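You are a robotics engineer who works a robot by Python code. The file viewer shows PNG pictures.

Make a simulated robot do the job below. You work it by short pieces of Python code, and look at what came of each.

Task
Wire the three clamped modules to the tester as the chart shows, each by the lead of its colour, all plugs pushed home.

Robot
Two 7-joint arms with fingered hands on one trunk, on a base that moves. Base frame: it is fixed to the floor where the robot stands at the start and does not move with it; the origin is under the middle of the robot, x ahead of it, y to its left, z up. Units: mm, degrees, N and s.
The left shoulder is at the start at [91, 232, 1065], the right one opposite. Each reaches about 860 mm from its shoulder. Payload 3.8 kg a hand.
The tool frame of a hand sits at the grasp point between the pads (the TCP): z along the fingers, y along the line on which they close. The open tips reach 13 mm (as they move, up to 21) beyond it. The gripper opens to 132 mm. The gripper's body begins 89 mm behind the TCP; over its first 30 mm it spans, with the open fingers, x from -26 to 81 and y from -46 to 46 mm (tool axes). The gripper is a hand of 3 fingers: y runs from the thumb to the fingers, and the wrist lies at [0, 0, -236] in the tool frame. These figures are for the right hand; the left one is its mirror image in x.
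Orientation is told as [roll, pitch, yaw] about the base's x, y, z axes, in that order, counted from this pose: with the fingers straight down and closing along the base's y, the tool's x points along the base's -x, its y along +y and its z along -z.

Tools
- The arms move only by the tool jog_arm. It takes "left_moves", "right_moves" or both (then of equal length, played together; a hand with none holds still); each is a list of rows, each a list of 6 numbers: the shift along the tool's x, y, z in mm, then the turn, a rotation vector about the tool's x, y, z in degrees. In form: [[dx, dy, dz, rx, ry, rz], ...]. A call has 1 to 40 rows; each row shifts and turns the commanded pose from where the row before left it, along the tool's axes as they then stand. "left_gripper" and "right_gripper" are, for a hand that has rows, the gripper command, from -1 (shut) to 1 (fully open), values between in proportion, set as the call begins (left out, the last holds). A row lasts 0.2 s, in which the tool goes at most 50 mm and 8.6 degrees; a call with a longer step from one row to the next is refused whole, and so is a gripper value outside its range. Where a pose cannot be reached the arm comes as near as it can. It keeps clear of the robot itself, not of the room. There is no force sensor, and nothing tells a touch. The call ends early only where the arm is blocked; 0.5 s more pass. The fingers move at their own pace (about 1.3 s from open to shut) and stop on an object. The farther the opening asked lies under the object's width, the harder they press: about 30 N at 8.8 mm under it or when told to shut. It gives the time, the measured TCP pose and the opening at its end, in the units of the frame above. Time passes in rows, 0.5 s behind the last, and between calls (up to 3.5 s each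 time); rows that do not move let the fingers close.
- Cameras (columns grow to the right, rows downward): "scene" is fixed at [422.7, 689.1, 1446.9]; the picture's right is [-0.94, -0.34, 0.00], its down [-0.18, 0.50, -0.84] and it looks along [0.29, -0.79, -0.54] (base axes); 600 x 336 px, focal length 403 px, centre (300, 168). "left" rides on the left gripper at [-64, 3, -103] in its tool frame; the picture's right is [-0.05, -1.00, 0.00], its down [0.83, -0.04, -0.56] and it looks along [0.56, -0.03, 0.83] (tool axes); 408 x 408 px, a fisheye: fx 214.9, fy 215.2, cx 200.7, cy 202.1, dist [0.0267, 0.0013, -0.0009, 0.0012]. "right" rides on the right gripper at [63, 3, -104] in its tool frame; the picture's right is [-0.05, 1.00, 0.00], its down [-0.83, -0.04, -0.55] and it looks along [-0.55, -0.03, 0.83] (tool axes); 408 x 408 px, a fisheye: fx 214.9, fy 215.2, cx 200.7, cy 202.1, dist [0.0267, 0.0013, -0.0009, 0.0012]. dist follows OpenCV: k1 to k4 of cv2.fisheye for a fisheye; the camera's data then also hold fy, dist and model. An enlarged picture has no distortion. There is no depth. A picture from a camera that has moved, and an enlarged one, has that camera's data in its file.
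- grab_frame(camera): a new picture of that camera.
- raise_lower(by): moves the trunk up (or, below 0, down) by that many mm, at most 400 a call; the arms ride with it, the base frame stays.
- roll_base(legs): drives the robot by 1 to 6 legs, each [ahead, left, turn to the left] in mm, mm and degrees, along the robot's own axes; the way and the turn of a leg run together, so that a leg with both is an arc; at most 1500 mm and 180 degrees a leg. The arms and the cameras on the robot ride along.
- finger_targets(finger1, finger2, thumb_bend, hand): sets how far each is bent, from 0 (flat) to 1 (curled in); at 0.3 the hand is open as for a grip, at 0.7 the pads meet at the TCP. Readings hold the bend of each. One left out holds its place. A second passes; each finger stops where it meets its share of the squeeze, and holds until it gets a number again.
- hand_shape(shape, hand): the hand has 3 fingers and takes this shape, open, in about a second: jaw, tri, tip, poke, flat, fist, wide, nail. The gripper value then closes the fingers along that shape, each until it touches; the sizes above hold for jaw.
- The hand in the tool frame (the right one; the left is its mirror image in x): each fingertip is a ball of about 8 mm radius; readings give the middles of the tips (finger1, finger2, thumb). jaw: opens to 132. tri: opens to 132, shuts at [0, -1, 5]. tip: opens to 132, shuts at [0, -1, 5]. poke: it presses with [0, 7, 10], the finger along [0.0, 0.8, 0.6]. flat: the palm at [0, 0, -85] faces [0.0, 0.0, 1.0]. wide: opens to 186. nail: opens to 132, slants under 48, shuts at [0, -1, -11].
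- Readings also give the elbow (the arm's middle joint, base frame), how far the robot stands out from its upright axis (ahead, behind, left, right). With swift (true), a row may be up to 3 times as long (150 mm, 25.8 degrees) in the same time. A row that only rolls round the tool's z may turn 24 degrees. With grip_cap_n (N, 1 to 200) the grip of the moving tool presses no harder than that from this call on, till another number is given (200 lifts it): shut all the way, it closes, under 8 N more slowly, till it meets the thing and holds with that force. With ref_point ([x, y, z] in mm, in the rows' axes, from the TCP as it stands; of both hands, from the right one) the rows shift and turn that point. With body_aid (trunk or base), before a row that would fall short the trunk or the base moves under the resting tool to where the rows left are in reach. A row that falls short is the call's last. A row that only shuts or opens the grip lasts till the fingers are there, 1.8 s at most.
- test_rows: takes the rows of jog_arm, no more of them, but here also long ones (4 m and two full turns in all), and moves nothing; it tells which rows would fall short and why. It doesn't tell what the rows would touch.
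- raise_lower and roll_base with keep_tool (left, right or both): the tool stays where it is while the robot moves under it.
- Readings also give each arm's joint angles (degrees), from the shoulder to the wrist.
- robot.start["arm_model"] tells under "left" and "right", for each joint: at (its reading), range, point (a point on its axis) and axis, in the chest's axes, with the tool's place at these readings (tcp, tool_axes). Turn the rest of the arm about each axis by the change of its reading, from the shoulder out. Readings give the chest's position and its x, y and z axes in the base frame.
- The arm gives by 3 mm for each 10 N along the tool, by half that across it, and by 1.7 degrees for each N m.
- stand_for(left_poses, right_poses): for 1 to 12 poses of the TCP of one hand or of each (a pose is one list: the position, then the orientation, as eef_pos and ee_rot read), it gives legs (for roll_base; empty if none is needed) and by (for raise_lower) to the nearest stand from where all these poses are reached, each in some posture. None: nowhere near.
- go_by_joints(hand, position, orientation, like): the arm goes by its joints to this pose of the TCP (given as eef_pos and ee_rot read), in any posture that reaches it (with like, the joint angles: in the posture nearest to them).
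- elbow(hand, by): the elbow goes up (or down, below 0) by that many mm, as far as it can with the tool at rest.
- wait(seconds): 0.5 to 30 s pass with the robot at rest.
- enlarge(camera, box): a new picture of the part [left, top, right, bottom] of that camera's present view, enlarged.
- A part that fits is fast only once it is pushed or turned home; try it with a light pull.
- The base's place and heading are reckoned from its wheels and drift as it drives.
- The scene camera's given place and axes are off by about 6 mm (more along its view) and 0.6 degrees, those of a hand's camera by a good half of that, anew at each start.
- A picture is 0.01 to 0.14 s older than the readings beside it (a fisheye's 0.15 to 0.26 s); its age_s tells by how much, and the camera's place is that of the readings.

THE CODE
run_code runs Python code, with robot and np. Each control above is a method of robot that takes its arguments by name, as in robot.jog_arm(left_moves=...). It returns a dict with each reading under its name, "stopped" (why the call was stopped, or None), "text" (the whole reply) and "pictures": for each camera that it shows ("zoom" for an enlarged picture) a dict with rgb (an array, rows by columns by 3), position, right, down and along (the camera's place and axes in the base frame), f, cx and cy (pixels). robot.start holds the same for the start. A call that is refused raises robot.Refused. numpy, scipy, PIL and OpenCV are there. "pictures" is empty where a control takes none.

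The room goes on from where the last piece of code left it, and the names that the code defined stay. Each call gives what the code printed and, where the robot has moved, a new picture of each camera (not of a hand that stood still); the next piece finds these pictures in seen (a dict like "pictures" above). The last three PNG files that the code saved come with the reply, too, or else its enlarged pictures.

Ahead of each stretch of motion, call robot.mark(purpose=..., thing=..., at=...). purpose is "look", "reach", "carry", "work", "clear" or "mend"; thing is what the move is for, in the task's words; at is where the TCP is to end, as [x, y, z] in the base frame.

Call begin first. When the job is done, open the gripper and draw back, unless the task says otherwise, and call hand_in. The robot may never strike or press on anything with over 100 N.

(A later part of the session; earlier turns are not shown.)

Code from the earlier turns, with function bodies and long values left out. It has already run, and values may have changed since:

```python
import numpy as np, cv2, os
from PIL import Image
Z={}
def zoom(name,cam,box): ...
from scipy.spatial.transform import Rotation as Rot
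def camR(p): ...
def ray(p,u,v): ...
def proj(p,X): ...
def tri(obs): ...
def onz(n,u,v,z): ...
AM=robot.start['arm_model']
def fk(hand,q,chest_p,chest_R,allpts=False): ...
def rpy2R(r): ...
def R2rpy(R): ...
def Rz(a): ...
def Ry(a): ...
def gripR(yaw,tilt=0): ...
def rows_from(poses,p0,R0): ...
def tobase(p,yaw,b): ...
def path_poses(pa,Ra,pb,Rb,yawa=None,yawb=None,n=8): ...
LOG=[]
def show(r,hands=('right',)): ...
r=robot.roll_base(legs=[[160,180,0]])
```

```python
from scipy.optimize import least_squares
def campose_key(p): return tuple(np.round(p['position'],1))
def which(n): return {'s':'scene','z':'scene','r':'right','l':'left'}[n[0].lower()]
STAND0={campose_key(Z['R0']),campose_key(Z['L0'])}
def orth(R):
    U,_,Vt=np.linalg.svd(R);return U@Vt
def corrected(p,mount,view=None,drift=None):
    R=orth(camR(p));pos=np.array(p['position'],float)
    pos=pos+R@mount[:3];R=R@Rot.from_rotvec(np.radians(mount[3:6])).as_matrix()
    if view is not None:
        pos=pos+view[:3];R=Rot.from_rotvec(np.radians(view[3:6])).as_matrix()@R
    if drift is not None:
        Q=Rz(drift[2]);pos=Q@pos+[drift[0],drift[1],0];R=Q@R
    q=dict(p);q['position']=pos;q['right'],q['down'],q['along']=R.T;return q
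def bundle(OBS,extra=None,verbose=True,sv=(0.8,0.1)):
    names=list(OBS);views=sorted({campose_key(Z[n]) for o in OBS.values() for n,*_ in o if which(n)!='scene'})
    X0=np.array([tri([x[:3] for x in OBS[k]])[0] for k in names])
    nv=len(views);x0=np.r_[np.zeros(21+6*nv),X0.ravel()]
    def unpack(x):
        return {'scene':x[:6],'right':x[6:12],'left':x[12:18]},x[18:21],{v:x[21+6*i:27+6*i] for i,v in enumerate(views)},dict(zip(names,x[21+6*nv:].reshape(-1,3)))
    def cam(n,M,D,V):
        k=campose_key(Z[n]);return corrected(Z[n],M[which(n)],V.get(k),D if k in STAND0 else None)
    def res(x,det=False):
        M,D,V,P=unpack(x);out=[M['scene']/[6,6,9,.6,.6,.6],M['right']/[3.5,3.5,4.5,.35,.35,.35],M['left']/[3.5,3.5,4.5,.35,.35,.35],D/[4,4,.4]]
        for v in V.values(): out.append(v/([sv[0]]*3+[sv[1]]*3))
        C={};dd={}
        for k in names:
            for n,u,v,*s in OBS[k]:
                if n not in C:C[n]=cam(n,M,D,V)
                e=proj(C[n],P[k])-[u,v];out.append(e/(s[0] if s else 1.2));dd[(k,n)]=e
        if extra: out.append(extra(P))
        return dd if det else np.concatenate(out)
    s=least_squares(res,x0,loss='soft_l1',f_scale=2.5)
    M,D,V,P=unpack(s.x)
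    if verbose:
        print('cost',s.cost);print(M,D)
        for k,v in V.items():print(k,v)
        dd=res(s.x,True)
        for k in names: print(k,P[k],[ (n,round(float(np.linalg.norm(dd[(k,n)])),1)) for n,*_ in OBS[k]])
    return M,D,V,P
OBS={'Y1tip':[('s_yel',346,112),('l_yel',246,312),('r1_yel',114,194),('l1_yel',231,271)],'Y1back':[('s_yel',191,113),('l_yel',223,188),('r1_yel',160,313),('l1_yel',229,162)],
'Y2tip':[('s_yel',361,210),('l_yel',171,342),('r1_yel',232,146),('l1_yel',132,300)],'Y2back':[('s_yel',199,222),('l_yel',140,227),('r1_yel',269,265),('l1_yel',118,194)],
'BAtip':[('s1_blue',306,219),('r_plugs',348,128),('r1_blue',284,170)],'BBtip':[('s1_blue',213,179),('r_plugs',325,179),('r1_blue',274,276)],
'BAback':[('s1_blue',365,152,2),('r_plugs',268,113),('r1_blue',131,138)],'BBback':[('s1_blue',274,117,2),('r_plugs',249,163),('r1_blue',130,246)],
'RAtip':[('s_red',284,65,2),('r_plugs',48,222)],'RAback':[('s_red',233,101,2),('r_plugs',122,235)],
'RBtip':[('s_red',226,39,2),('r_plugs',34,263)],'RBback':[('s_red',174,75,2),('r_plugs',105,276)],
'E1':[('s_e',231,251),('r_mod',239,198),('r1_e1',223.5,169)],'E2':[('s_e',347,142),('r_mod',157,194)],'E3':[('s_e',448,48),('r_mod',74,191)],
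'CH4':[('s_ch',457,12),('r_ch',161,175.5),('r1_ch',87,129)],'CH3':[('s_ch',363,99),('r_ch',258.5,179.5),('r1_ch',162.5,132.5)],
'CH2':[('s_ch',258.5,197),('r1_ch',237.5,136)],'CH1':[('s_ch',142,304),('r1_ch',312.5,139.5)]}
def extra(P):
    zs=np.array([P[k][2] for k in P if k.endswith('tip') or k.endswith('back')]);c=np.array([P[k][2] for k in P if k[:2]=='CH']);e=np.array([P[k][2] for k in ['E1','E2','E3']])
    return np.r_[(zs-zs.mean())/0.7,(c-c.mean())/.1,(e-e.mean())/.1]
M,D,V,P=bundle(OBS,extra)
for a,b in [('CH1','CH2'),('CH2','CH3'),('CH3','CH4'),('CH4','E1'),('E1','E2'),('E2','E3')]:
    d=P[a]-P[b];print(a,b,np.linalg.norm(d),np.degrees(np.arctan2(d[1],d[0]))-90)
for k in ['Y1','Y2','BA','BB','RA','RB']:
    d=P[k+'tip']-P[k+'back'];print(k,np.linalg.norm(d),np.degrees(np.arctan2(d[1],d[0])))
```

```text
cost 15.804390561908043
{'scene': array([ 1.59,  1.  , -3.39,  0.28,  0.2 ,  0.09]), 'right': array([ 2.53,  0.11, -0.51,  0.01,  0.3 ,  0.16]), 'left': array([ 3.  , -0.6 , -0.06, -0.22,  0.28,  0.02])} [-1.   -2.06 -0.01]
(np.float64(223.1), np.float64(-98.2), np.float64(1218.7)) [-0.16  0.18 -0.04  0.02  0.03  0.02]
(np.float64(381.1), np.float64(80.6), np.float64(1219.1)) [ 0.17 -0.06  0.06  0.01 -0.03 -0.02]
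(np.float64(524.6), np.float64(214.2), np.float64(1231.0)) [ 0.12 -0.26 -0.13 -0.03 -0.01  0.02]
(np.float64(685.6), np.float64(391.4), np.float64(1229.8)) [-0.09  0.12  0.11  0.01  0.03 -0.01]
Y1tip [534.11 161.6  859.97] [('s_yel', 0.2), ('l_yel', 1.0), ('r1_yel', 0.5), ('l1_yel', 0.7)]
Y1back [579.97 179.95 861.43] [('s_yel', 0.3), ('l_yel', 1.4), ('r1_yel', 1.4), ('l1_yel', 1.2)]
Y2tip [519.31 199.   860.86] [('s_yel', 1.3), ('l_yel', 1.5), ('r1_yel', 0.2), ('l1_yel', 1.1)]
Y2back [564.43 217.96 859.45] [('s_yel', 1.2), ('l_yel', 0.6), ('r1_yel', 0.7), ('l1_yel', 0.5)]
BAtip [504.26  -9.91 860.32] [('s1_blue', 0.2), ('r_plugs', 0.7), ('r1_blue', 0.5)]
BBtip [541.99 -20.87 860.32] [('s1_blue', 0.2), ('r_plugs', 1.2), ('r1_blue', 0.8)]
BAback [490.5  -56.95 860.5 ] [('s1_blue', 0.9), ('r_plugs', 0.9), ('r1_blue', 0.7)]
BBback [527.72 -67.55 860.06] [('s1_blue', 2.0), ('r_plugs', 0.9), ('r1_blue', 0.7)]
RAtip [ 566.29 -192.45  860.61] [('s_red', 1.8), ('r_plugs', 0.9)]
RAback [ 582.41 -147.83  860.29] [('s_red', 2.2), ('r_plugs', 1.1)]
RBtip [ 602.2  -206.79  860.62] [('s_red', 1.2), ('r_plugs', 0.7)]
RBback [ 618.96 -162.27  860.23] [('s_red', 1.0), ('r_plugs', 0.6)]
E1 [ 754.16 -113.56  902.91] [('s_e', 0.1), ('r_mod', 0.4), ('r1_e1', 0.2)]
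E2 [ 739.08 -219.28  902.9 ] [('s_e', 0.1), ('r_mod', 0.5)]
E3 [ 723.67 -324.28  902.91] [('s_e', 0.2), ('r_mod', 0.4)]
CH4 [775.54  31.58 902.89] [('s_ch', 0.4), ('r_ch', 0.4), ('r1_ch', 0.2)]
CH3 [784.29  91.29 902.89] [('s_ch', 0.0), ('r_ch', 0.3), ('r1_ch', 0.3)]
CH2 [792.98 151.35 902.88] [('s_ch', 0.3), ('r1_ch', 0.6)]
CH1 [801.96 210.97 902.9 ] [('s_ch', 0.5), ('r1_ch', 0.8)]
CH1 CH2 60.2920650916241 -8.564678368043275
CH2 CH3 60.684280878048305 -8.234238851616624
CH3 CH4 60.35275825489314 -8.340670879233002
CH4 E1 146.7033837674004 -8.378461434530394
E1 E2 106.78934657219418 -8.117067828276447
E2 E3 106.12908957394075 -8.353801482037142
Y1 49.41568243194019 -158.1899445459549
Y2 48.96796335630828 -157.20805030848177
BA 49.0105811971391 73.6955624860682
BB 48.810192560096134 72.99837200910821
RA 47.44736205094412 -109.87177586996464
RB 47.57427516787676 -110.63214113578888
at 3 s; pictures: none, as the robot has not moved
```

```python
from scipy.spatial.transform import Slerp
from scipy.interpolate import CubicSpline, PchipInterpolator
def meas(r,h):
    cp=np.array(r['chest position']);cR=orth(np.array(r['chest axes']).T)
    p,R=fk(h,r[h+'_joint angles'],cp,cR)
    return (np.array(r[h+'_eef_pos'])+p)/2, Rot.from_matrix([orth(R),rpy2R(r[h+'_ee_rot'])]).mean().as_matrix()
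CMD={h:meas(r,h) for h in ('left','right')}
def ease(n,a=0.3):
    t=np.linspace(0,1,2001);v=np.minimum(1,np.minimum(t,1-t)/a);v=np.sin(v*np.pi/2)+0.08;s=np.cumsum(v);s=(s-s[0])/(s[-1]-s[0])
    return np.interp(np.arange(1,n+1)/n,t,s)
def bez(C,s):
    C=[np.array(c,float) for c in C]
    while len(C)>1: C=[(1-s)*a+s*b for a,b in zip(C[:-1],C[1:])]
    return C[0]
def curve(h,ctrl,Rend,n,rwin=(0,1),start=None,a=0.3):
    """poses along a Bezier from the commanded pose through control points; the turn runs in the window rwin"""
    p,R=start or CMD[h];C=[p]+list(ctrl)
    ss=np.linspace(0,1,400);pts=np.array([bez(C,s) for s in ss]);L=np.r_[0,np.cumsum(np.linalg.norm(np.diff(pts,axis=0),axis=1))]+ss*1e-6
    e=ease(n,a);out=[];rv=Rot.from_matrix(Rend@R.T).as_rotvec()
    ee=np.r_[0,ease(200,0.15)]
    for i,s in enumerate(e):
        q=bez(C,np.interp(s*L[-1],L,ss));u=np.clip(((i+1)/n-rwin[0])/(rwin[1]-rwin[0]),0,1);u=np.interp(u,np.linspace(0,1,201),ee)
        out.append((q,Rot.from_rotvec(rv*u).as_matrix()@R))
    return out
def stats(rows):
    a=np.array(rows);return len(a),round(np.linalg.norm(a[:,:3],axis=1).max(),1),round(np.linalg.norm(a[:,3:],axis=1).max(),1)
def wcmd(w): return float(np.clip(2*w/132-1,-1,1))
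def go(right=None,left=None,test=False,**kw):
    global last
    a={}
    if right: a['right_moves']=rows_from(right,*CMD['right'])
    if left: a['left_moves']=rows_from(left,*CMD['left'])
    print({k:stats(v) for k,v in a.items()})
    if test:
        t=robot.test_rows(**a);print(t['text']);return t
    r=robot.jog_arm(**a,**kw);LOG.append(r);last=r
    if right: CMD['right']=right[-1]
    if left: CMD['left']=left[-1]
    show(r,[h for h,x in(('right',right),('left',left)) if x])
    for h,x in(('right',right),('left',left)):
        if x:
            p,R=meas(r,h);print('  meas-cmd',h,p-CMD[h][0],np.degrees(Rot.from_matrix(R@CMD[h][1].T).as_rotvec()))
    if r['stopped']: print('!!!!',r['text'])
    return r
def simik(h,poses,r):
    q=np.array(r[h+'_joint angles'],float);cp=np.array(r['chest position']);cR=orth(np.array(r['chest axes']).T);rng=np.array(AM[h]['range'])
    for pt,Rt in poses:
        for it in range(15):
            p,R,pts,ax=fk(h,q,cp,cR,True);J=np.vstack([np.cross(ax,p-pts).T/200,ax.T])
            e=np.r_[(pt-p)/200,Rot.from_matrix(Rt@orth(R).T).as_rotvec()]
            q=np.clip(q+np.degrees(J.T@np.linalg.solve(J@J.T+1e-4*np.eye(6),e)),rng[:,0],rng[:,1])
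    p,R,pts,ax=fk(h,q,cp,cR,True);return q,pts[3],pts[5]
RL=gripR(92,-35);pL=np.array([762,455,1045.])-RL@np.array([-64,3,-103.]);print(pL,R2rpy(RL))
def udir(yaw): return np.array([np.cos(np.radians(yaw)),np.sin(np.radians(yaw)),0])
TILT=4
gY1=P['Y1tip']-29*udir(-158.2);print(gY1)
n=24
pr=curve('right',[[500,110,1080],[gY1[0],gY1[1],1000],[gY1[0],gY1[1],925]],gripR(-158.2,TILT),n,(0,0.95))
pl=curve('left',[[700,400,1110],pL],RL,n)
go(pr,pl,test=True)
print(simik('left',pl,r));print(simik('right',pr,r))
```

```text
[768.89 343.67 997.34] [ 0. 35. 92.]
[561.04 172.36 859.97]
{'right_moves': (24, np.float64(13.1), np.float64(7.7)), 'left_moves': (24, np.float64(11.0), np.float64(4.5))}
every row is in reach
left fingertips at the last pose, as now bent (base frame): [[695.0, 348.0, 986.0], [695.0, 328.0, 1000.0], [844.0, 344.0, 994.0]]
right fingertips at the last pose, as now bent (base frame): [[599.0, 109.0, 919.0], [577.0, 100.0, 921.0], [533.0, 243.0, 921.0]]
(array([127.58,  71.56, -85.07,  73.8 , -45.14,  77.38,  31.13]), array([ 496.3 ,  605.66, 1150.35]), array([ 764.22,  479.06, 1190.95]))
(array([147.8 ,  46.53, -97.46, 108.11, 121.86, -76.08, 151.9 ]), array([ 523.31, -107.93, 1228.22]), array([ 576.32,  178.56, 1160.75]))
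at 3 s; pictures: scene
```

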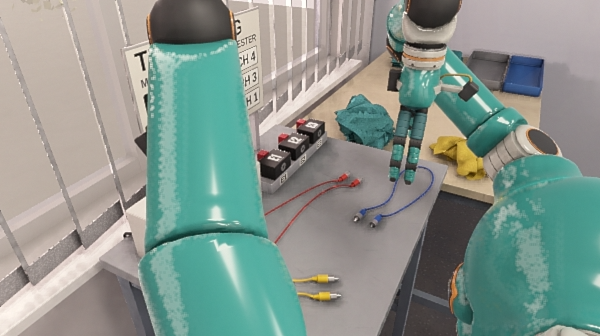

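```python
robot.mark(purpose='reach',thing='yellow lead, first plug',at=[561,172,868])
r=go(pr,pl,right_gripper=wcmd(25))
```

```text
{'right_moves': (24, np.float64(13.1), np.float64(7.7)), 'left_moves': (24, np.float64(11.0), np.float64(4.5))}
t 7.8 stopped None
right [560.9, 174.3, 925.2] [-0.2, -4.1, -157.9] w 25.3 | fk [560.43 171.99 924.61] [  -0.21   -4.16 -157.85]
  tips [[11.7, 20.2, 4.9], [-12.5, 20.1, 5.0], [-0.6, -21.1, 3.9]] bend [0.63, 0.63, 0.62]
  q [147.0, 46.7, -96.7, 108.2, 121.5, -76.5, 151.8] elbow [522.8, -107.0, 1226.6]
left [769.1, 343.6, 997.2] [0.0, 34.9, 91.8] w 132.1 | fk [769.26 341.61 997.56] [ 0.01 35.05 91.81]
  tips [[-11.4, 72.9, 5.6], [12.5, 74.1, 5.0], [0.1, -75.0, 4.3]] bend [0.3, 0.3, 0.3]
  q [129.3, 71.3, -88.1, 73.6, -43.4, 76.5, 30.1] elbow [495.1, 602.8, 1153.9]
chest [205.7, 178.8, 1049.1] base [155.6, 179.5, -0.2]
  meas-cmd right [-0.37  0.78 -0.09] [0.14 0.2  0.31]
  meas-cmd left [ 0.28 -1.07  0.04] [ 0.03  0.01 -0.2 ]
at 8 s; pictures: scene, right, left
```

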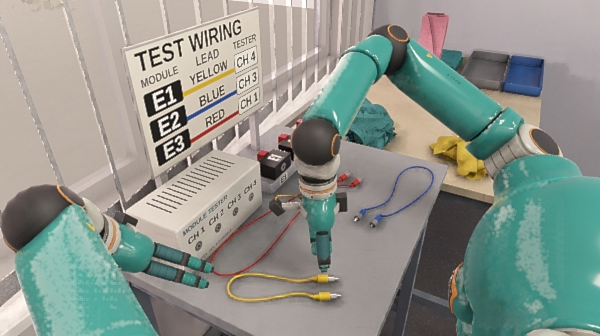

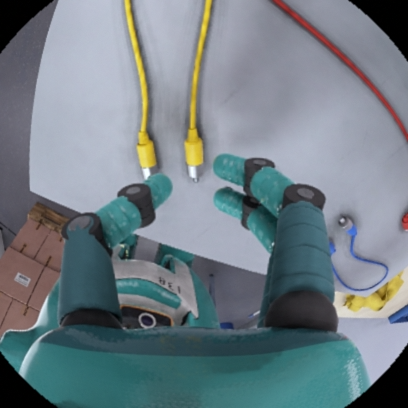

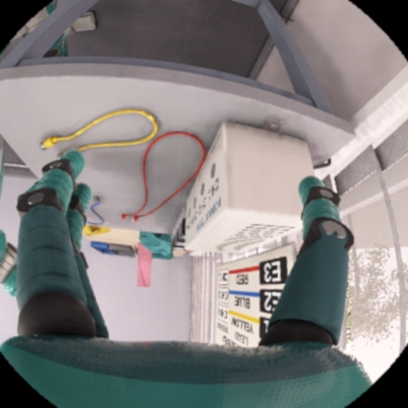

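```python
Z['R2']=seen['right'];Z['L2']=seen['left'];Z['S2']=seen['scene']
zoom('r2_yel','right',[128,118,218,208])
zoom('r2_f','right',[100,110,300,310])
zoom('l2_ch','left',[160,165,245,250])
```

```text
r2_yel (408, 408, 3) {'position': array([ 625.6,  194.8, 1024.9]), 'right': array([ 0.33, -0.94,  0.  ]), 'down': array([-0.75, -0.26,  0.61]), 'along': array([-0.58, -0.2 , -0.79]), 'f': 898.2, 'cx': 331.3, 'cy': 382.4, 'age_s': 0.227}
r2_f (408, 408, 3) {'position': array([ 625.6,  194.8, 1024.9]), 'right': array([ 0.33, -0.94,  0.  ]), 'down': array([-0.75, -0.26,  0.61]), 'along': array([-0.58, -0.2 , -0.79]), 'f': 374.1, 'cx': 205.4, 'cy': 185.4, 'age_s': 0.227}
l2_ch (408, 408, 3) {'position': array([ 762.4,  455.4, 1045.7]), 'right': array([ 1.  ,  0.07, -0.03]), 'down': array([ 0.05, -0.36,  0.93]), 'along': array([ 0.06, -0.93, -0.36]), 'f': 1003.6, 'cx': 194.9, 'cy': 177.2, 'age_s': 0.175}
at 8 s; pictures: 076_zoom.png, 077_zoom.png, 078_zoom.png
```

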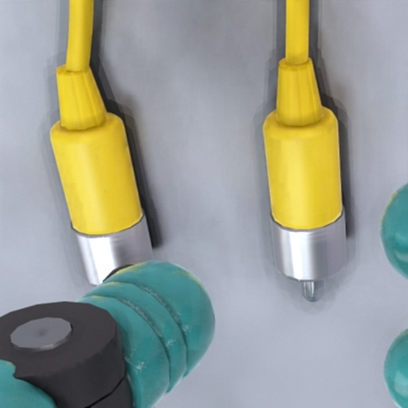

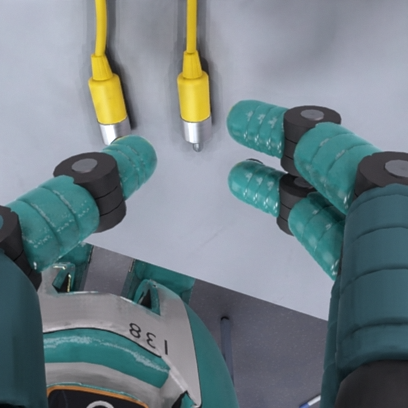

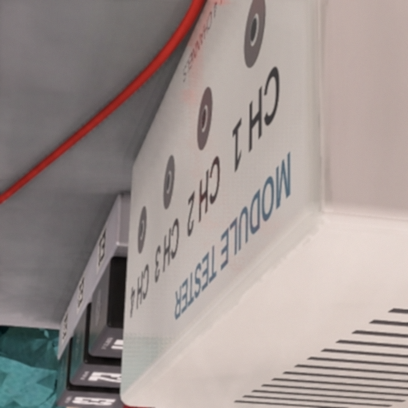

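```python
zoom('s2_yel','scene',[265,235,385,305])
zoom('l2_mod','left',[150,190,218,258])
zoom('r2_y1','right',[160,120,228,188])
```

```text
s2_yel (336, 600, 3) {'position': array([ 422.7,  689.1, 1446.9]), 'right': array([-0.94, -0.34,  0.  ]), 'down': array([-0.18,  0.5 , -0.84]), 'along': array([ 0.29, -0.79, -0.54]), 'f': 1932.6, 'cx': 180.0, 'cy': -321.6, 'age_s': 0.087}
l2_mod (408, 408, 3) {'position': array([ 762.4,  455.4, 1045.7]), 'right': array([ 1.  ,  0.07, -0.03]), 'down': array([ 0.05, -0.36,  0.93]), 'along': array([ 0.06, -0.93, -0.36]), 'f': 1245.5, 'cx': 305.1, 'cy': 71.3, 'age_s': 0.175}
r2_y1 (408, 408, 3) {'position': array([ 625.6,  194.8, 1024.9]), 'right': array([ 0.33, -0.94,  0.  ]), 'down': array([-0.75, -0.26,  0.61]), 'along': array([-0.58, -0.2 , -0.79]), 'f': 1204.4, 'cx': 243.9, 'cy': 486.5, 'age_s': 0.227}
at 8 s; pictures: 079_zoom.png, 080_zoom.png, 081_zoom.png
```

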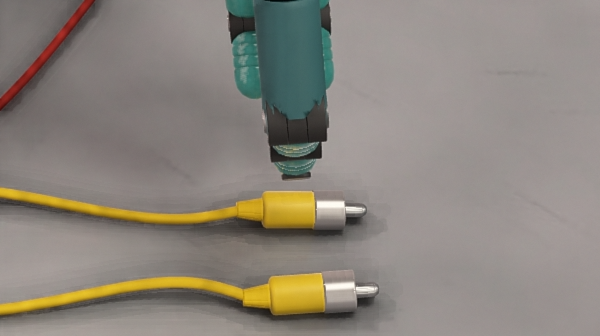

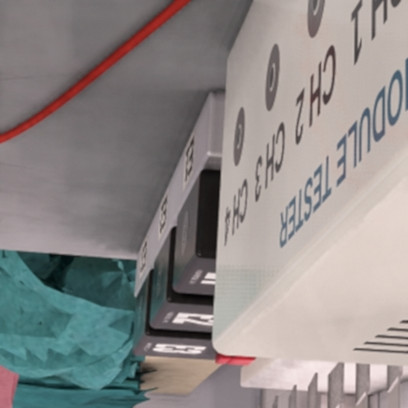

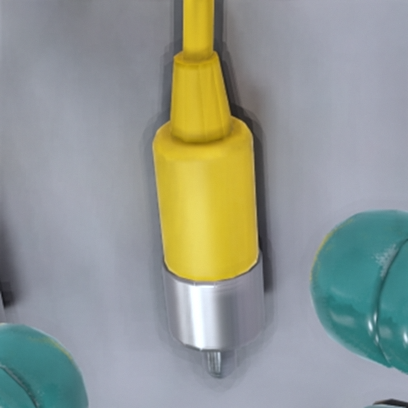

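```python
def C(n):
    p=Z[n] if isinstance(n,str) else n
    w=which(n) if isinstance(n,str) else p['cam']
    k=campose_key(p)
    return corrected(p,M[w],V.get(k),D if k in STAND0 else None)
pT,RT=meas(r,'right')
def toolplane(cam,u,v,x,pT,RT):
    o,d=ray(cam,u,v);o=RT.T@(o-pT);d=RT.T@d;return o+d*(x-o[0])/d[0]
c=C('r2_f')
print('cam in tool',RT.T@(c['position']-pT))
print('thumb joint',toolplane(c,85,165,9,pT,RT),'f1 joint',toolplane(c,313,115,21,pT,RT),'f1 mid',toolplane(c,400,167,22,pT,RT))
for t in r['right_fingertips']: print(t,proj(c,pT+RT@np.array(t)))
# plug model: s along the axis, 0 at the sleeve's front
PLUG=dict(Lp=9.5,rp=2.6,Ls=12.,rs=8.,Lb=21.,rb=7.6,Lt=10.,rt1=4.8,rt2=3.4)
def basis(a):
    a=a/np.linalg.norm(a);u=np.cross([0,0,1],a);u/=np.linalg.norm(u);return a,u,np.cross(a,u)
def plug_curves(cam,F,a,G=None,n=12):
    G=G or PLUG;a,u,w=basis(np.array(a,float));o=cam['position'];out={}
    d=o-F;dp=d-a*(d@a);L=np.linalg.norm(dp);e1=dp/L;e2=np.cross(a,e1)
    def sil(r0,r1,s0,s1,sg):
        t=np.linspace(0,1,n);rr=r0+(r1-r0)*t;ss=s0+(s1-s0)*t
        return np.array([F+a*s+r*(e1*(r/L)+sg*e2*np.sqrt(1-(r/L)**2)) for r,s in zip(rr,ss)])
    def arc(r,s,a0=-80,a1=80):
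        t=np.radians(np.linspace(a0,a1,n+5));return F+a*s+r*(np.outer(np.cos(t),e1)+np.outer(np.sin(t),e2))
    for sg,nm in((1,'a'),(-1,'b')):
        out['sleeve'+nm]=sil(G['rs'],G['rs'],-G['Ls']+.7,-.7,sg)
        out['body'+nm]=sil(G['rb'],G['rb'],-G['Ls']-G['Lb']+3,-G['Ls']-1.5,sg)
        out['pin'+nm]=sil(G['rp'],G['rp'],1,G['Lp']-G['rp'],sg)
        out['boot'+nm]=sil(G['rt1'],G['rt2'],-G['Ls']-G['Lb'],-G['Ls']-G['Lb']-G['Lt'],sg)
    out['front']=arc(G['rs'],0,-75,75);out['joint']=arc(G['rb'] if d@a<-G['Ls'] else G['rs'],-G['Ls'],-70,70)
    cc=F+a*(G['Lp']-G['rp']);v=(o-cc)/np.linalg.norm(o-cc);b1=a-v*(a@v);b1/=np.linalg.norm(b1);b2=np.cross(v,b1);t=np.radians(np.linspace(-70,70,9))
    out['tip']=cc+G['rp']*(np.outer(np.cos(t),b1)+np.outer(np.sin(t),b2))
    out['bootend']=arc(G['rt2'],-G['Ls']-G['Lb']-G['Lt'],-70,70)
    return out
def projs(cam,X): return np.array([proj(cam,x) for x in X])
def overlay(cam,curves,scale=2,crop=None,col=(255,0,255)):
    im=cv2.resize(np.ascontiguousarray(cam['rgb']),None,fx=scale,fy=scale,interpolation=cv2.INTER_CUBIC)
    for X in curves:
        for q in projs(cam,X): cv2.circle(im,(int(round((q[0]+PO)*scale*16-8)),int(round((q[1]+PO)*scale*16-8))),18,col,-1,cv2.LINE_AA,4)
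    if crop: im=im[crop[1]*scale:crop[3]*scale,crop[0]*scale:crop[2]*scale]
    return im
PO=0.0
def save(name,ims):
    H=max(i.shape[0] for i in ims);Image.fromarray(np.hstack([np.pad(i,((0,H-i.shape[0]),(0,0),(0,0))) for i in ims])).save(name)
a=udir(-158.2);F=P['Y1tip']-7*a
save('o1.png',[overlay(C('r2_y1'),plug_curves(C('r2_y1'),F,a).values(),crop=(110,20,300,408)),overlay(C('s_yel'),plug_curves(C('s_yel'),F,a).values(),3,crop=(160,60,380,170))])
```

```text
cam in tool [  61.      6.56 -105.15]
thumb joint [  9.   -29.58 -13.89] f1 joint [ 21.    32.97 -14.59] f1 mid [ 22.    42.54 -43.36]
[11.7, 20.2, 4.9] [254.21 119.99]
[-12.5, 20.1, 5.0] [252.47 183.48]
[-0.6, -21.1, 3.9] [130.49 161.43]
at 8 s; pictures: o1.png
```

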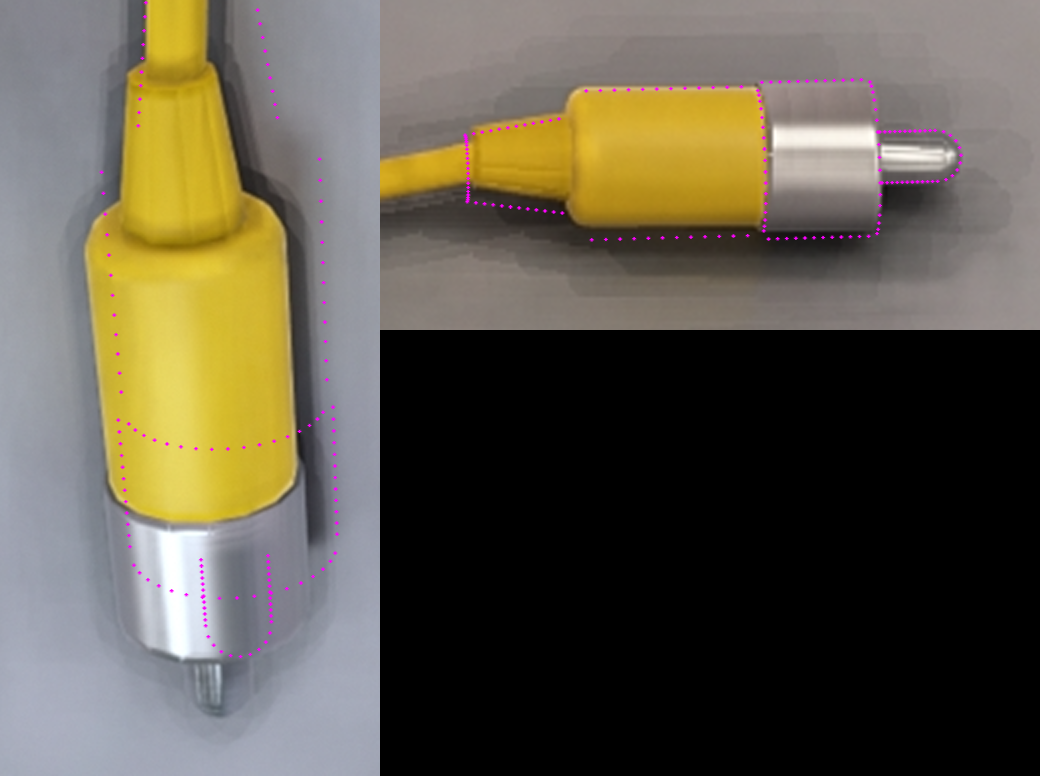

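```python
def rebuild_views():
    pass
# nominal camera in the tool frame, from the pictures' own data
for rr,nm in((robot.start,'R0'),(LOG[0],'R1'),(LOG[1],'R2')):
    p,R=meas(rr,'right');print('R',R.T@(Z[nm]['position']-p),(R.T@camR(Z[nm])).T.ravel().round(4), '| eef',rpy2R(rr['right_ee_rot']).T@(Z[nm]['position']-rr['right_eef_pos']))
for rr,nm in((robot.start,'L0'),(LOG[0],'L1'),(LOG[1],'L2')):
    p,R=meas(rr,'left');print('L',R.T@(Z[nm]['position']-p),(R.T@camR(Z[nm])).T.ravel().round(4), '| eef',rpy2R(rr['left_ee_rot']).T@(Z[nm]['position']-rr['left_eef_pos']))
OBS['Y1tip'].append(('r2_y1',215,367,2));OBS['Y1back'].append(('r2_y1',197,60,2));OBS['Y2back'].append(('r2_yel',75,71,2))
for k,uv in dict(CH1=(255,33),CH2=(205,119),CH3=(169,181),CH4=(142.5,230)).items(): OBS[k].append(('l2_ch',*uv))
M,D,V,P=bundle(OBS,extra)
c=C('r2_f');print('cam in tool',RT.T@(c['position']-pT))
for t in r['right_fingertips']: print(t,proj(c,pT+RT@np.array(t)))
zoom('r2_tips','right',[135,140,265,240])
zoom('r2_t1','right',[200,145,275,220])
zoom('r2_t2','right',[115,155,183,223])
```

```text
R [  64.74    2.21 -104.63] [-0.05  1.    0.   -0.83 -0.04 -0.56 -0.55 -0.03  0.83] | eef [  65.62    1.25 -105.61]
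R [  64.89    2.6  -104.98] [-0.05  1.   -0.   -0.83 -0.04 -0.56 -0.55 -0.03  0.83] | eef [  64.81    1.83 -104.6 ]
R [  60.94    4.02 -104.67] [-0.05  1.   -0.   -0.83 -0.04 -0.55 -0.55 -0.03  0.83] | eef [  60.36    4.98 -104.3 ]
L [ -62.76    4.44 -101.7 ] [-0.05 -1.   -0.    0.83 -0.04 -0.56  0.56 -0.03  0.83] | eef [ -62.21    4.08 -102.5 ]
L [ -63.78    4.23 -101.03] [-0.05 -1.    0.    0.83 -0.04 -0.55  0.55 -0.03  0.83] | eef [ -64.04    3.45 -100.93]
L [ -64.86    3.23 -104.34] [-0.05 -1.    0.    0.83 -0.04 -0.56  0.56 -0.03  0.83] | eef [ -64.07    3.18 -103.83]
cost 20.92121736223663
{'scene': array([ 4.  ,  0.35, -3.1 ,  0.42,  0.27,  0.31]), 'right': array([ 3.44, -0.58, -4.53, -0.1 ,  0.21,  0.26]), 'left': array([ 3.25,  1.98,  0.57, -0.08,  0.27,  0.42])} [-1.2  -0.87  0.01]
(np.float64(223.1), np.float64(-98.2), np.float64(1218.7)) [-0.08  0.03  0.02  0.01  0.02 -0.  ]
(np.float64(381.1), np.float64(80.6), np.float64(1219.1)) [ 0.27  0.04 -0.    0.01 -0.05 -0.03]
(np.float64(524.6), np.float64(214.2), np.float64(1231.0)) [ 0.03 -0.07 -0.08 -0.01 -0.    0.01]
(np.float64(625.6), np.float64(194.8), np.float64(1024.9)) [ 0.3   0.02  0.06  0.01 -0.01  0.02]
(np.float64(685.6), np.float64(391.4), np.float64(1229.8)) [-0.42 -0.12  0.39 -0.03  0.07 -0.02]
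(np.float64(762.4), np.float64(455.4), np.float64(1045.7)) [-0.03  0.09 -0.39  0.07 -0.   -0.01]
Y1tip [531.7  162.15 864.82] [('s_yel', 0.1), ('l_yel', 0.7), ('r1_yel', 1.3), ('l1_yel', 1.1), ('r2_y1', 1.6)]
Y1back [577.41 180.01 866.18] [('s_yel', 0.2), ('l_yel', 1.3), ('r1_yel', 1.5), ('l1_yel', 1.1), ('r2_y1', 0.3)]
Y2tip [517.21 199.21 865.41] [('s_yel', 1.4), ('l_yel', 1.3), ('r1_yel', 0.0), ('l1_yel', 1.4)]
Y2back [562.22 217.76 863.93] [('s_yel', 1.1), ('l_yel', 0.7), ('r1_yel', 0.2), ('l1_yel', 0.6), ('r2_yel', 1.5)]
BAtip [501.61  -8.82 864.93] [('s1_blue', 0.1), ('r_plugs', 0.7), ('r1_blue', 0.5)]
BBtip [539.16 -19.84 865.01] [('s1_blue', 0.3), ('r_plugs', 1.1), ('r1_blue', 0.8)]
BAback [487.78 -55.65 865.12] [('s1_blue', 1.1), ('r_plugs', 0.9), ('r1_blue', 0.7)]
BBback [524.83 -66.31 864.73] [('s1_blue', 2.0), ('r_plugs', 1.0), ('r1_blue', 0.7)]
RAtip [ 562.96 -190.97  865.34] [('s_red', 1.9), ('r_plugs', 1.0)]
RAback [ 579.13 -146.52  865.03] [('s_red', 2.2), ('r_plugs', 1.0)]
RBtip [ 598.73 -205.39  865.38] [('s_red', 1.5), ('r_plugs', 0.9)]
RBback [ 615.54 -161.04  865.01] [('s_red', 0.9), ('r_plugs', 0.5)]
E1 [ 749.82 -112.54  908.23] [('s_e', 0.2), ('r_mod', 0.5), ('r1_e1', 0.3)]
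E2 [ 734.59 -217.91  908.23] [('s_e', 0.2), ('r_mod', 0.5)]
E3 [ 719.   -322.52  908.23] [('s_e', 0.2), ('r_mod', 0.4)]
CH4 [771.53  31.74 908.22] [('s_ch', 0.7), ('r_ch', 0.2), ('r1_ch', 0.2), ('l2_ch', 1.4)]
CH3 [780.26  91.38 908.21] [('s_ch', 0.1), ('r_ch', 0.2), ('r1_ch', 0.5), ('l2_ch', 0.6)]
CH2 [789.11 151.1  908.2 ] [('s_ch', 0.4), ('r1_ch', 0.8), ('l2_ch', 0.2)]
CH1 [798.09 210.4  908.22] [('s_ch', 0.5), ('r1_ch', 0.7), ('l2_ch', 0.1)]
cam in tool [  64.03    7.7  -108.19]
[11.7, 20.2, 4.9] [249.89 124.28]
[-12.5, 20.1, 5.0] [248.75 185.33]
[-0.6, -21.1, 3.9] [130.52 164.29]
r2_tips (408, 408, 3) {'position': array([ 625.6,  194.8, 1024.9]), 'right': array([ 0.33, -0.94,  0.  ]), 'down': array([-0.75, -0.26,  0.61]), 'along': array([-0.58, -0.2 , -0.79]), 'f': 638.3, 'cx': 206.2, 'cy': 242.7, 'age_s': 0.227}
r2_t1 (408, 408, 3) {'position': array([ 625.6,  194.8, 1024.9]), 'right': array([ 0.33, -0.94,  0.  ]), 'down': array([-0.75, -0.26,  0.61]), 'along': array([-0.58, -0.2 , -0.79]), 'f': 1101.0, 'cx': 3.6, 'cy': 311.1, 'age_s': 0.227}
r2_t2 (408, 408, 3) {'position': array([ 625.6,  194.8, 1024.9]), 'right': array([ 0.33, -0.94,  0.  ]), 'down': array([-0.75, -0.26,  0.61]), 'along': array([-0.58, -0.2 , -0.79]), 'f': 1187.9, 'cx': 505.7, 'cy': 281.8, 'age_s': 0.227}
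at 8 s; pictures: 082_zoom.png, 083_zoom.png, 084_zoom.png
```

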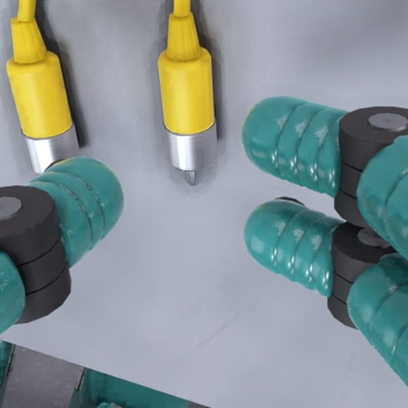

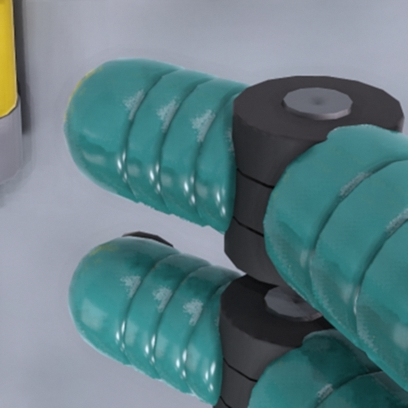

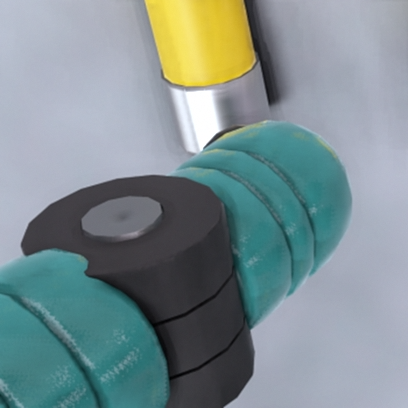

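```python
zoom('l2_t1','left',[40,135,108,203]);zoom('l2_t2','left',[285,160,353,228])
from scipy.ndimage import map_coordinates, gaussian_filter
def projv(p,X):
    c=(np.atleast_2d(X)-p['position'])@camR(p)
    if p.get('model')=='fisheye':
        r=np.hypot(c[:,0],c[:,1])+1e-9;t=np.arctan2(r,c[:,2]);k=p['dist'];td=t*(1+k[0]*t**2+k[1]*t**4+k[2]*t**6+k[3]*t**8)
        return np.c_[p['cx']+p['f']*td*c[:,0]/r,p['cy']+p['fy']*td*c[:,1]/r]
    return np.c_[p['cx']+p['f']*c[:,0]/c[:,2],p['cy']+p['f']*c[:,1]/c[:,2]]
projs=projv
def chan(p,kind):
    key='_'+kind
    if key not in p:
        a=p['rgb'].astype(float)
        if kind=='teal': c=((a[...,1]+a[...,2])/2-a[...,0])
        elif kind=='chroma': c=a.max(2)-a.min(2)
        else: c=a.mean(2)
        p[key]=gaussian_filter(c,0.6)
    return p[key]
def edge(p,uv,nrm,kind,sign,w):
    t=np.arange(-w,w+.01,.1);img=chan(p,kind);out=[];st=[]
    for q,n in zip(uv,nrm):
        pts=q+np.outer(t,n)-.5;v=map_coordinates(img,[pts[:,1],pts[:,0]],order=3,mode='nearest',prefilter=False);g=np.gradient(v,.1)
        g=np.abs(g) if sign==0 else g*sign
        i=np.argmax(g);out.append(q+t[i]*n);st.append(g[i] if 0<i<len(t)-1 and 1<q[0]<img.shape[1]-1 and 1<q[1]<img.shape[0]-1 else 0)
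    return np.array(out),np.array(st)
def ball_dirs(cam,c,r,angs):
    v=c-cam['position'];L=np.linalg.norm(v);v=v/L;e1=cam['right']-v*(cam['right']@v);e1/=np.linalg.norm(e1);e2=np.cross(v,e1)
    t=np.radians(angs);k=r/L
    return c-v*r*k+r*np.sqrt(1-k*k)*(np.outer(np.cos(t),e1)+np.outer(np.sin(t),e2))
# tool pose per view
NOM={}
for h,l in(('right',((robot.start,'R0'),(LOG[0],'R1'),(LOG[1],'R2'))),('left',((robot.start,'L0'),(LOG[0],'L1'),(LOG[1],'L2')))):
    NOM[h]=(np.array([63 if h=='right' else -64,3,-104 if h=='right' else -103.]),Rot.from_matrix([meas(rr,h)[1].T@orth(camR(Z[nm])) for rr,nm in l]).mean().as_matrix())
def toolpose(rr,h,pic):
    p,R=meas(rr,h);Rc=orth(camR(pic))@NOM[h][1].T;R=Rot.from_matrix([R,R,Rc]).mean().as_matrix()
    return (2*p+pic['position']-R@NOM[h][0])/3,R
TP={}
for h,l in(('right',((robot.start,'R0'),(LOG[0],'R1'),(LOG[1],'R2'))),('left',((robot.start,'L0'),(LOG[0],'L1'),(LOG[1],'L2')))):
    for rr,nm in l: TP[campose_key(Z[nm])]=toolpose(rr,h,Z[nm])
def withpose(p,pos,R):
    q=dict(p);q['position']=pos;q['right'],q['down'],q['along']=R.T;return q
def toolcam(p,h,m):
    return withpose(p,NOM[h][0]+m[:3],NOM[h][1]@Rot.from_rotvec(np.radians(m[3:6])).as_matrix())
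# fingertip outlines: picture, hand, centre, angles (picture directions, 0 = right, 90 = down)
TIPS=[('r2_t1','right',(12,20.2,4.9),(130,260)),('r2_t1','right',(-12,20.2,4.9),(130,245)),('r2_t2','right',(0,-21.1,3.9),(-85,30)),
      ('R1','right',(12,74,5),(170,290)),('R1','right',(0,-75,4),(-100,10)),('R0','right',(12,74,5),(170,290)),('R0','right',(0,-75,4),(-100,10)),
      ('l2_t1','left',(12,74,5),(0,0)),('l2_t1','left',(-12,74,5),(-100,15)),('l2_t2','left',(0,-75,4),(170,280))]
TIPS=[t for t in TIPS if t[3]!=(0,0)]
mm={'right':np.array([1,4.,-3,0,.2,.2]),'left':np.array([0,-3,0,0,.2,.2])}
TE=[]
for it in range(3):
    TE=[]
    for n_,h,c,(a0,a1) in TIPS:
        cam=toolcam(Z[n_],h,mm[h]);angs=np.linspace(a0,a1,12);uv=projv(cam,ball_dirs(cam,np.array(c,float),8,angs));nr=uv-projv(cam,np.array(c,float));nr/=np.linalg.norm(nr,axis=1)[:,None]
        fish=Z[n_].get('model')=='fisheye'
        e,s=edge(Z[n_],uv,nr,'teal',-1,(4 if fish else 18)/(1+it));ok=s>2
        TE.append((n_,h,np.array(c,float),angs[ok],e[ok],nr[ok],0.3 if fish else 1.2))
    for h in mm:
        def f(x):
            o=[x[:6]/[3.5,3.5,4.5,.35,.35,.35],[(x[6]-8)/.2]]
            for n_,hh,c,angs,e,nr,sg in TE:
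                if hh==h: cam=toolcam(Z[n_],h,x);o.append(((projv(cam,ball_dirs(cam,c,x[6],angs))-e)*nr).sum(1)/sg)
            return np.concatenate(o)
        s=least_squares(f,np.r_[mm[h],8],loss='soft_l1');mm[h]=s.x[:6];print(h,s.x,s.cost,len(s.fun))
ims=[]
for n_,h in(('r2_t1','right'),('r2_t2','right'),('l2_t1','left'),('l2_t2','left')):
    cam=toolcam(Z[n_],h,mm[h]);ims.append(overlay(cam,[ball_dirs(cam,c,8,np.arange(0,360,10)) for n2,_,c,*_ in TE if n2==n_],1))
save('o1.png',ims)
```

```text
l2_t1 (408, 408, 3) {'position': array([ 762.4,  455.4, 1045.7]), 'right': array([ 1.  ,  0.07, -0.03]), 'down': array([ 0.05, -0.36,  0.93]), 'along': array([ 0.06, -0.93, -0.36]), 'f': 840.4, 'cx': 792.5, 'cy': 366.9, 'age_s': 0.175}
l2_t2 (408, 408, 3) {'position': array([ 762.4,  455.4, 1045.7]), 'right': array([ 1.  ,  0.07, -0.03]), 'down': array([ 0.05, -0.36,  0.93]), 'along': array([ 0.06, -0.93, -0.36]), 'f': 923.4, 'cx': -380.5, 'cy': 246.2, 'age_s': 0.175}
right [ 3.09  2.8  -5.93 -0.67  0.81 -0.19  8.04] 65.36088946776884 89
left [ 0.39 -4.44 -5.22 -0.02  0.08 -0.3   5.16] 63.990147873892305 24
right [ 5.41  2.57 -4.19 -1.96  0.94 -0.07  8.21] 60.86779011227271 91
left [ 2.72 -4.48 -2.54 -0.07  0.04  0.3   7.94] 7.751494601069491 16
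right [ 5.45  2.65 -4.27 -1.94  0.91 -0.07  8.2 ] 50.45456374109639 88
left [ 3.78 -4.7  -2.39 -0.08  0.02  0.36  7.79] 4.358689935036174 23
at 8 s; pictures: o1.png
```

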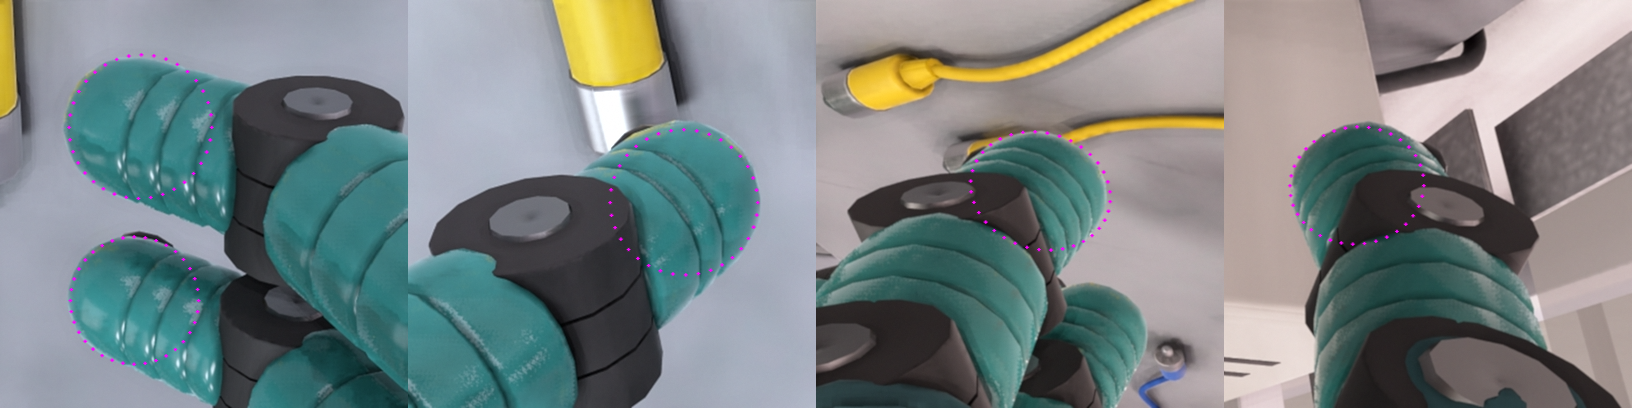

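```python
def viewcam(n,M,D,V):
    p=Z[n];w=which(n)
    if w=='scene': return corrected(p,M['scene'])
    k=campose_key(p);pt,Rt=TP[k];v=V.get(k,np.zeros(6))
    pt=pt+v[:3];Rt=Rot.from_rotvec(np.radians(v[3:])).as_matrix()@Rt
    if k in STAND0: Q=Rz(D[2]);pt=Q@pt+[D[0],D[1],0];Rt=Q@Rt
    m=M[w];return withpose(p,pt+Rt@(NOM[w][0]+m[:3]),Rt@NOM[w][1]@Rot.from_rotvec(np.radians(m[3:])).as_matrix())
def bundle2(OBS,extra,TE,verbose=True):
    names=list(OBS);views=sorted({campose_key(Z[n]) for o in OBS.values() for n,*_ in o if which(n)!='scene'})
    X0=np.array([P[k] if k in P else tri([x[:3] for x in OBS[k]])[0] for k in names]);nv=len(views)
    tk=sorted({(h,tuple(c)) for _,h,c,*_ in TE});nt=len(tk);b=22+6*nv
    x0=np.r_[np.zeros(21),8,np.zeros(6*nv+3*nt),X0.ravel()]
    def unpack(x):
        return {'scene':x[:6],'right':x[6:12],'left':x[12:18]},x[18:21],{v:x[22+6*i:28+6*i] for i,v in enumerate(views)},dict(zip(names,x[b+3*nt:].reshape(-1,3))),dict(zip(tk,x[b:b+3*nt].reshape(-1,3)))
    def res(x,det=False):
        M,D,V,P,Tq=unpack(x);out=[M['scene']/[6,6,9,.6,.6,.6],M['right']/[3.5,3.5,4,.35,.35,.35],M['left']/[3.5,3.5,4,.35,.35,.35],D/[4,4,.4],[(x[21]-8)/.2]]
        for v in V.values(): out.append(v/[.8,.8,.8,.1,.1,.1])
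        for v in Tq.values(): out.append(v/.6)
        for n_,h,c,angs,e,nr,sg in TE:
            cam=toolcam(Z[n_],h,M[h]);out.append(((projv(cam,ball_dirs(cam,c+Tq[(h,tuple(c))],x[21],angs))-e)*nr).sum(1)/sg/1.5)
        Cc={};dd={}
        for k in names:
            for n,u,v,*s in OBS[k]:
                if n not in Cc:Cc[n]=viewcam(n,M,D,V)
                e=projv(Cc[n],P[k])[0]-[u,v];out.append(e/(s[0] if s else 1.0));dd[(k,n)]=e
        out.append(extra(P))
        return dd if det else np.concatenate(out)
    s=least_squares(res,x0,loss='soft_l1',f_scale=2.5)
    M,D,V,Pn,Tq=unpack(s.x);cov=np.linalg.inv(s.jac.T@s.jac);sd=unpack(np.sqrt(np.diag(cov)))
    if verbose:
        print('cost',s.cost,'rad',s.x[21]);print(M,D);print('sd',sd[0])
        for k,v in V.items():print([float(i) for i in k],v)
        for k,v in Tq.items():print(k[0],np.array(k[1]),v)
        dd=res(s.x,True)
        for k in names: print(k,Pn[k],sd[3][k],[ (n,round(float(np.linalg.norm(dd[(k,n)])),1)) for n,*_ in OBS[k]])
    return M,D,V,Pn
M,D,V,P=bundle2(OBS,extra,TE)
def C(n): return viewcam(n,M,D,V)
for a,b in [('CH1','CH4'),('CH4','E1'),('E1','E3')]:
    d=P[a]-P[b];print(a,b,np.linalg.norm(d),np.degrees(np.arctan2(d[1],d[0]))-90)
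for k in ['Y1','Y2','BA','BB','RA','RB']:
    d=P[k+'tip']-P[k+'back'];print(k,np.linalg.norm(d),np.degrees(np.arctan2(d[1],d[0])))
print('cmd',CMD['right'][0],'TP',TP[campose_key(Z['R2'])][0])
```

```text
cost 47.22603068475446 rad 7.805317203888318
{'scene': array([ 4.48, -2.2 , -2.29,  0.39,  0.15,  0.14]), 'right': array([ 1.63,  4.04, -7.03, -0.01,  0.26,  0.1 ]), 'left': array([ 3.58, -3.96, -2.57, -0.03,  0.24,  0.11])} [-0.05 -1.02  0.04]
sd {'scene': array([2.88, 2.58, 1.93, 0.15, 0.21, 0.14]), 'right': array([0.51, 0.55, 0.69, 0.15, 0.16, 0.15]), 'left': array([0.61, 0.78, 0.79, 0.16, 0.17, 0.18])}
[223.1, -98.2, 1218.7] [-0.11 -0.11 -0.02 -0.    0.03 -0.01]
[381.1, 80.6, 1219.1] [ 0.16  0.07 -0.09  0.02 -0.03 -0.05]
[524.6, 214.2, 1231.0] [ 0.1   0.07 -0.15  0.01 -0.    0.02]
[625.6, 194.8, 1024.9] [ 0.08 -0.    0.14  0.01 -0.    0.03]
[685.6, 391.4, 1229.8] [ 0.15 -0.03  0.24 -0.02  0.01  0.01]
[762.4, 455.4, 1045.7] [-0.32  0.04 -0.16  0.02  0.01 -0.01]
left [-12.  74.   5.] [ 0.14  0.28 -0.19]
left [  0. -75.   4.] [-0.47  0.03  0.25]
right [-12.   20.2   4.9] [ 0.12 -0.35  0.16]
right [  0. -75.   4.] [ 0.59 -0.12  0.08]
right [  0.  -21.1   3.9] [-0.08  0.51  0.04]
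right [12.  20.2  4.9] [-0.43 -0.31 -0.12]
right [12. 74.  5.] [-0.21  0.18 -0.04]
Y1tip [532.42 162.5  868.66] [0.59 0.66 1.03] [('s_yel', 0.2), ('l_yel', 0.6), ('r1_yel', 1.2), ('l1_yel', 0.9), ('r2_y1', 1.9)]
Y1back [577.84 180.49 870.13] [0.55 0.67 1.07] [('s_yel', 0.4), ('l_yel', 1.3), ('r1_yel', 1.3), ('l1_yel', 1.2), ('r2_y1', 0.5)]
Y2tip [517.82 199.4  869.39] [0.59 0.66 1.05] [('s_yel', 1.3), ('l_yel', 1.2), ('r1_yel', 0.1), ('l1_yel', 1.4)]
Y2back [562.56 218.02 867.77] [0.56 0.65 1.03] [('s_yel', 1.1), ('l_yel', 0.6), ('r1_yel', 0.0), ('l1_yel', 0.8), ('r2_yel', 1.5)]
BAtip [503.    -7.84 868.86] [0.85 0.87 1.15] [('s1_blue', 0.2), ('r_plugs', 0.7), ('r1_blue', 0.5)]
BBtip [540.42 -18.7  868.9 ] [0.88 0.92 1.14] [('s1_blue', 0.2), ('r_plugs', 1.1), ('r1_blue', 0.8)]
BAback [489.32 -54.53 869.14] [0.97 0.98 1.19] [('s1_blue', 1.2), ('r_plugs', 0.9), ('r1_blue', 0.7)]
BBback [526.25 -65.07 868.68] [1.   1.02 1.19] [('s1_blue', 2.2), ('r_plugs', 1.0), ('r1_blue', 0.7)]
RAtip [ 564.83 -189.07  869.27] [1.56 1.4  1.23] [('s_red', 2.1), ('r_plugs', 0.8)]
RAback [ 580.48 -144.68  868.88] [1.45 1.31 1.21] [('s_red', 2.5), ('r_plugs', 0.8)]
RBtip [ 600.44 -203.29  869.3 ] [1.65 1.48 1.22] [('s_red', 1.6), ('r_plugs', 0.6)]
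RBback [ 616.82 -159.05  868.85] [1.53 1.39 1.21] [('s_red', 1.1), ('r_plugs', 0.4)]
E1 [ 750.67 -110.46  911.58] [1.32 1.41 1.27] [('s_e', 0.1), ('r_mod', 0.5), ('r1_e1', 0.2)]
E2 [ 735.85 -215.44  911.58] [1.56 1.79 1.27] [('s_e', 0.2), ('r_mod', 0.5)]
E3 [ 720.68 -319.74  911.59] [1.84 2.09 1.27] [('s_e', 0.2), ('r_mod', 0.4)]
CH4 [771.81  33.34 911.38] [0.96 1.23 1.18] [('s_ch', 0.4), ('r_ch', 0.3), ('r1_ch', 0.3), ('l2_ch', 1.0)]
CH3 [780.35  92.75 911.35] [0.89 1.18 1.18] [('s_ch', 0.3), ('r_ch', 0.2), ('r1_ch', 0.4), ('l2_ch', 0.9)]
CH2 [789.02 152.23 911.34] [0.84 1.13 1.18] [('s_ch', 0.3), ('r1_ch', 0.7), ('l2_ch', 0.3)]
CH1 [797.83 211.25 911.37] [0.82 1.09 1.18] [('s_ch', 0.2), ('r1_ch', 0.9), ('l2_ch', 0.3)]
CH1 CH4 179.8062698705265 -8.31997271071478
CH4 E1 145.34211562579705 -8.36239366013477
E1 E3 211.4185133324124 -8.15718080935575
Y1 48.88284318334886 -158.3910300350138
Y2 48.48727154905902 -157.39761080705617
BA 48.65688875651359 73.67624845320802
BB 48.47906528192192 73.00843712681046
RA 47.08038572027676 -109.42578429666044
RB 47.17256105739473 -110.3210756358172
cmd [561.04 172.36 925.  ] TP [560.17 172.58 925.17]
at 8 s; pictures: none, as the robot has not moved
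```

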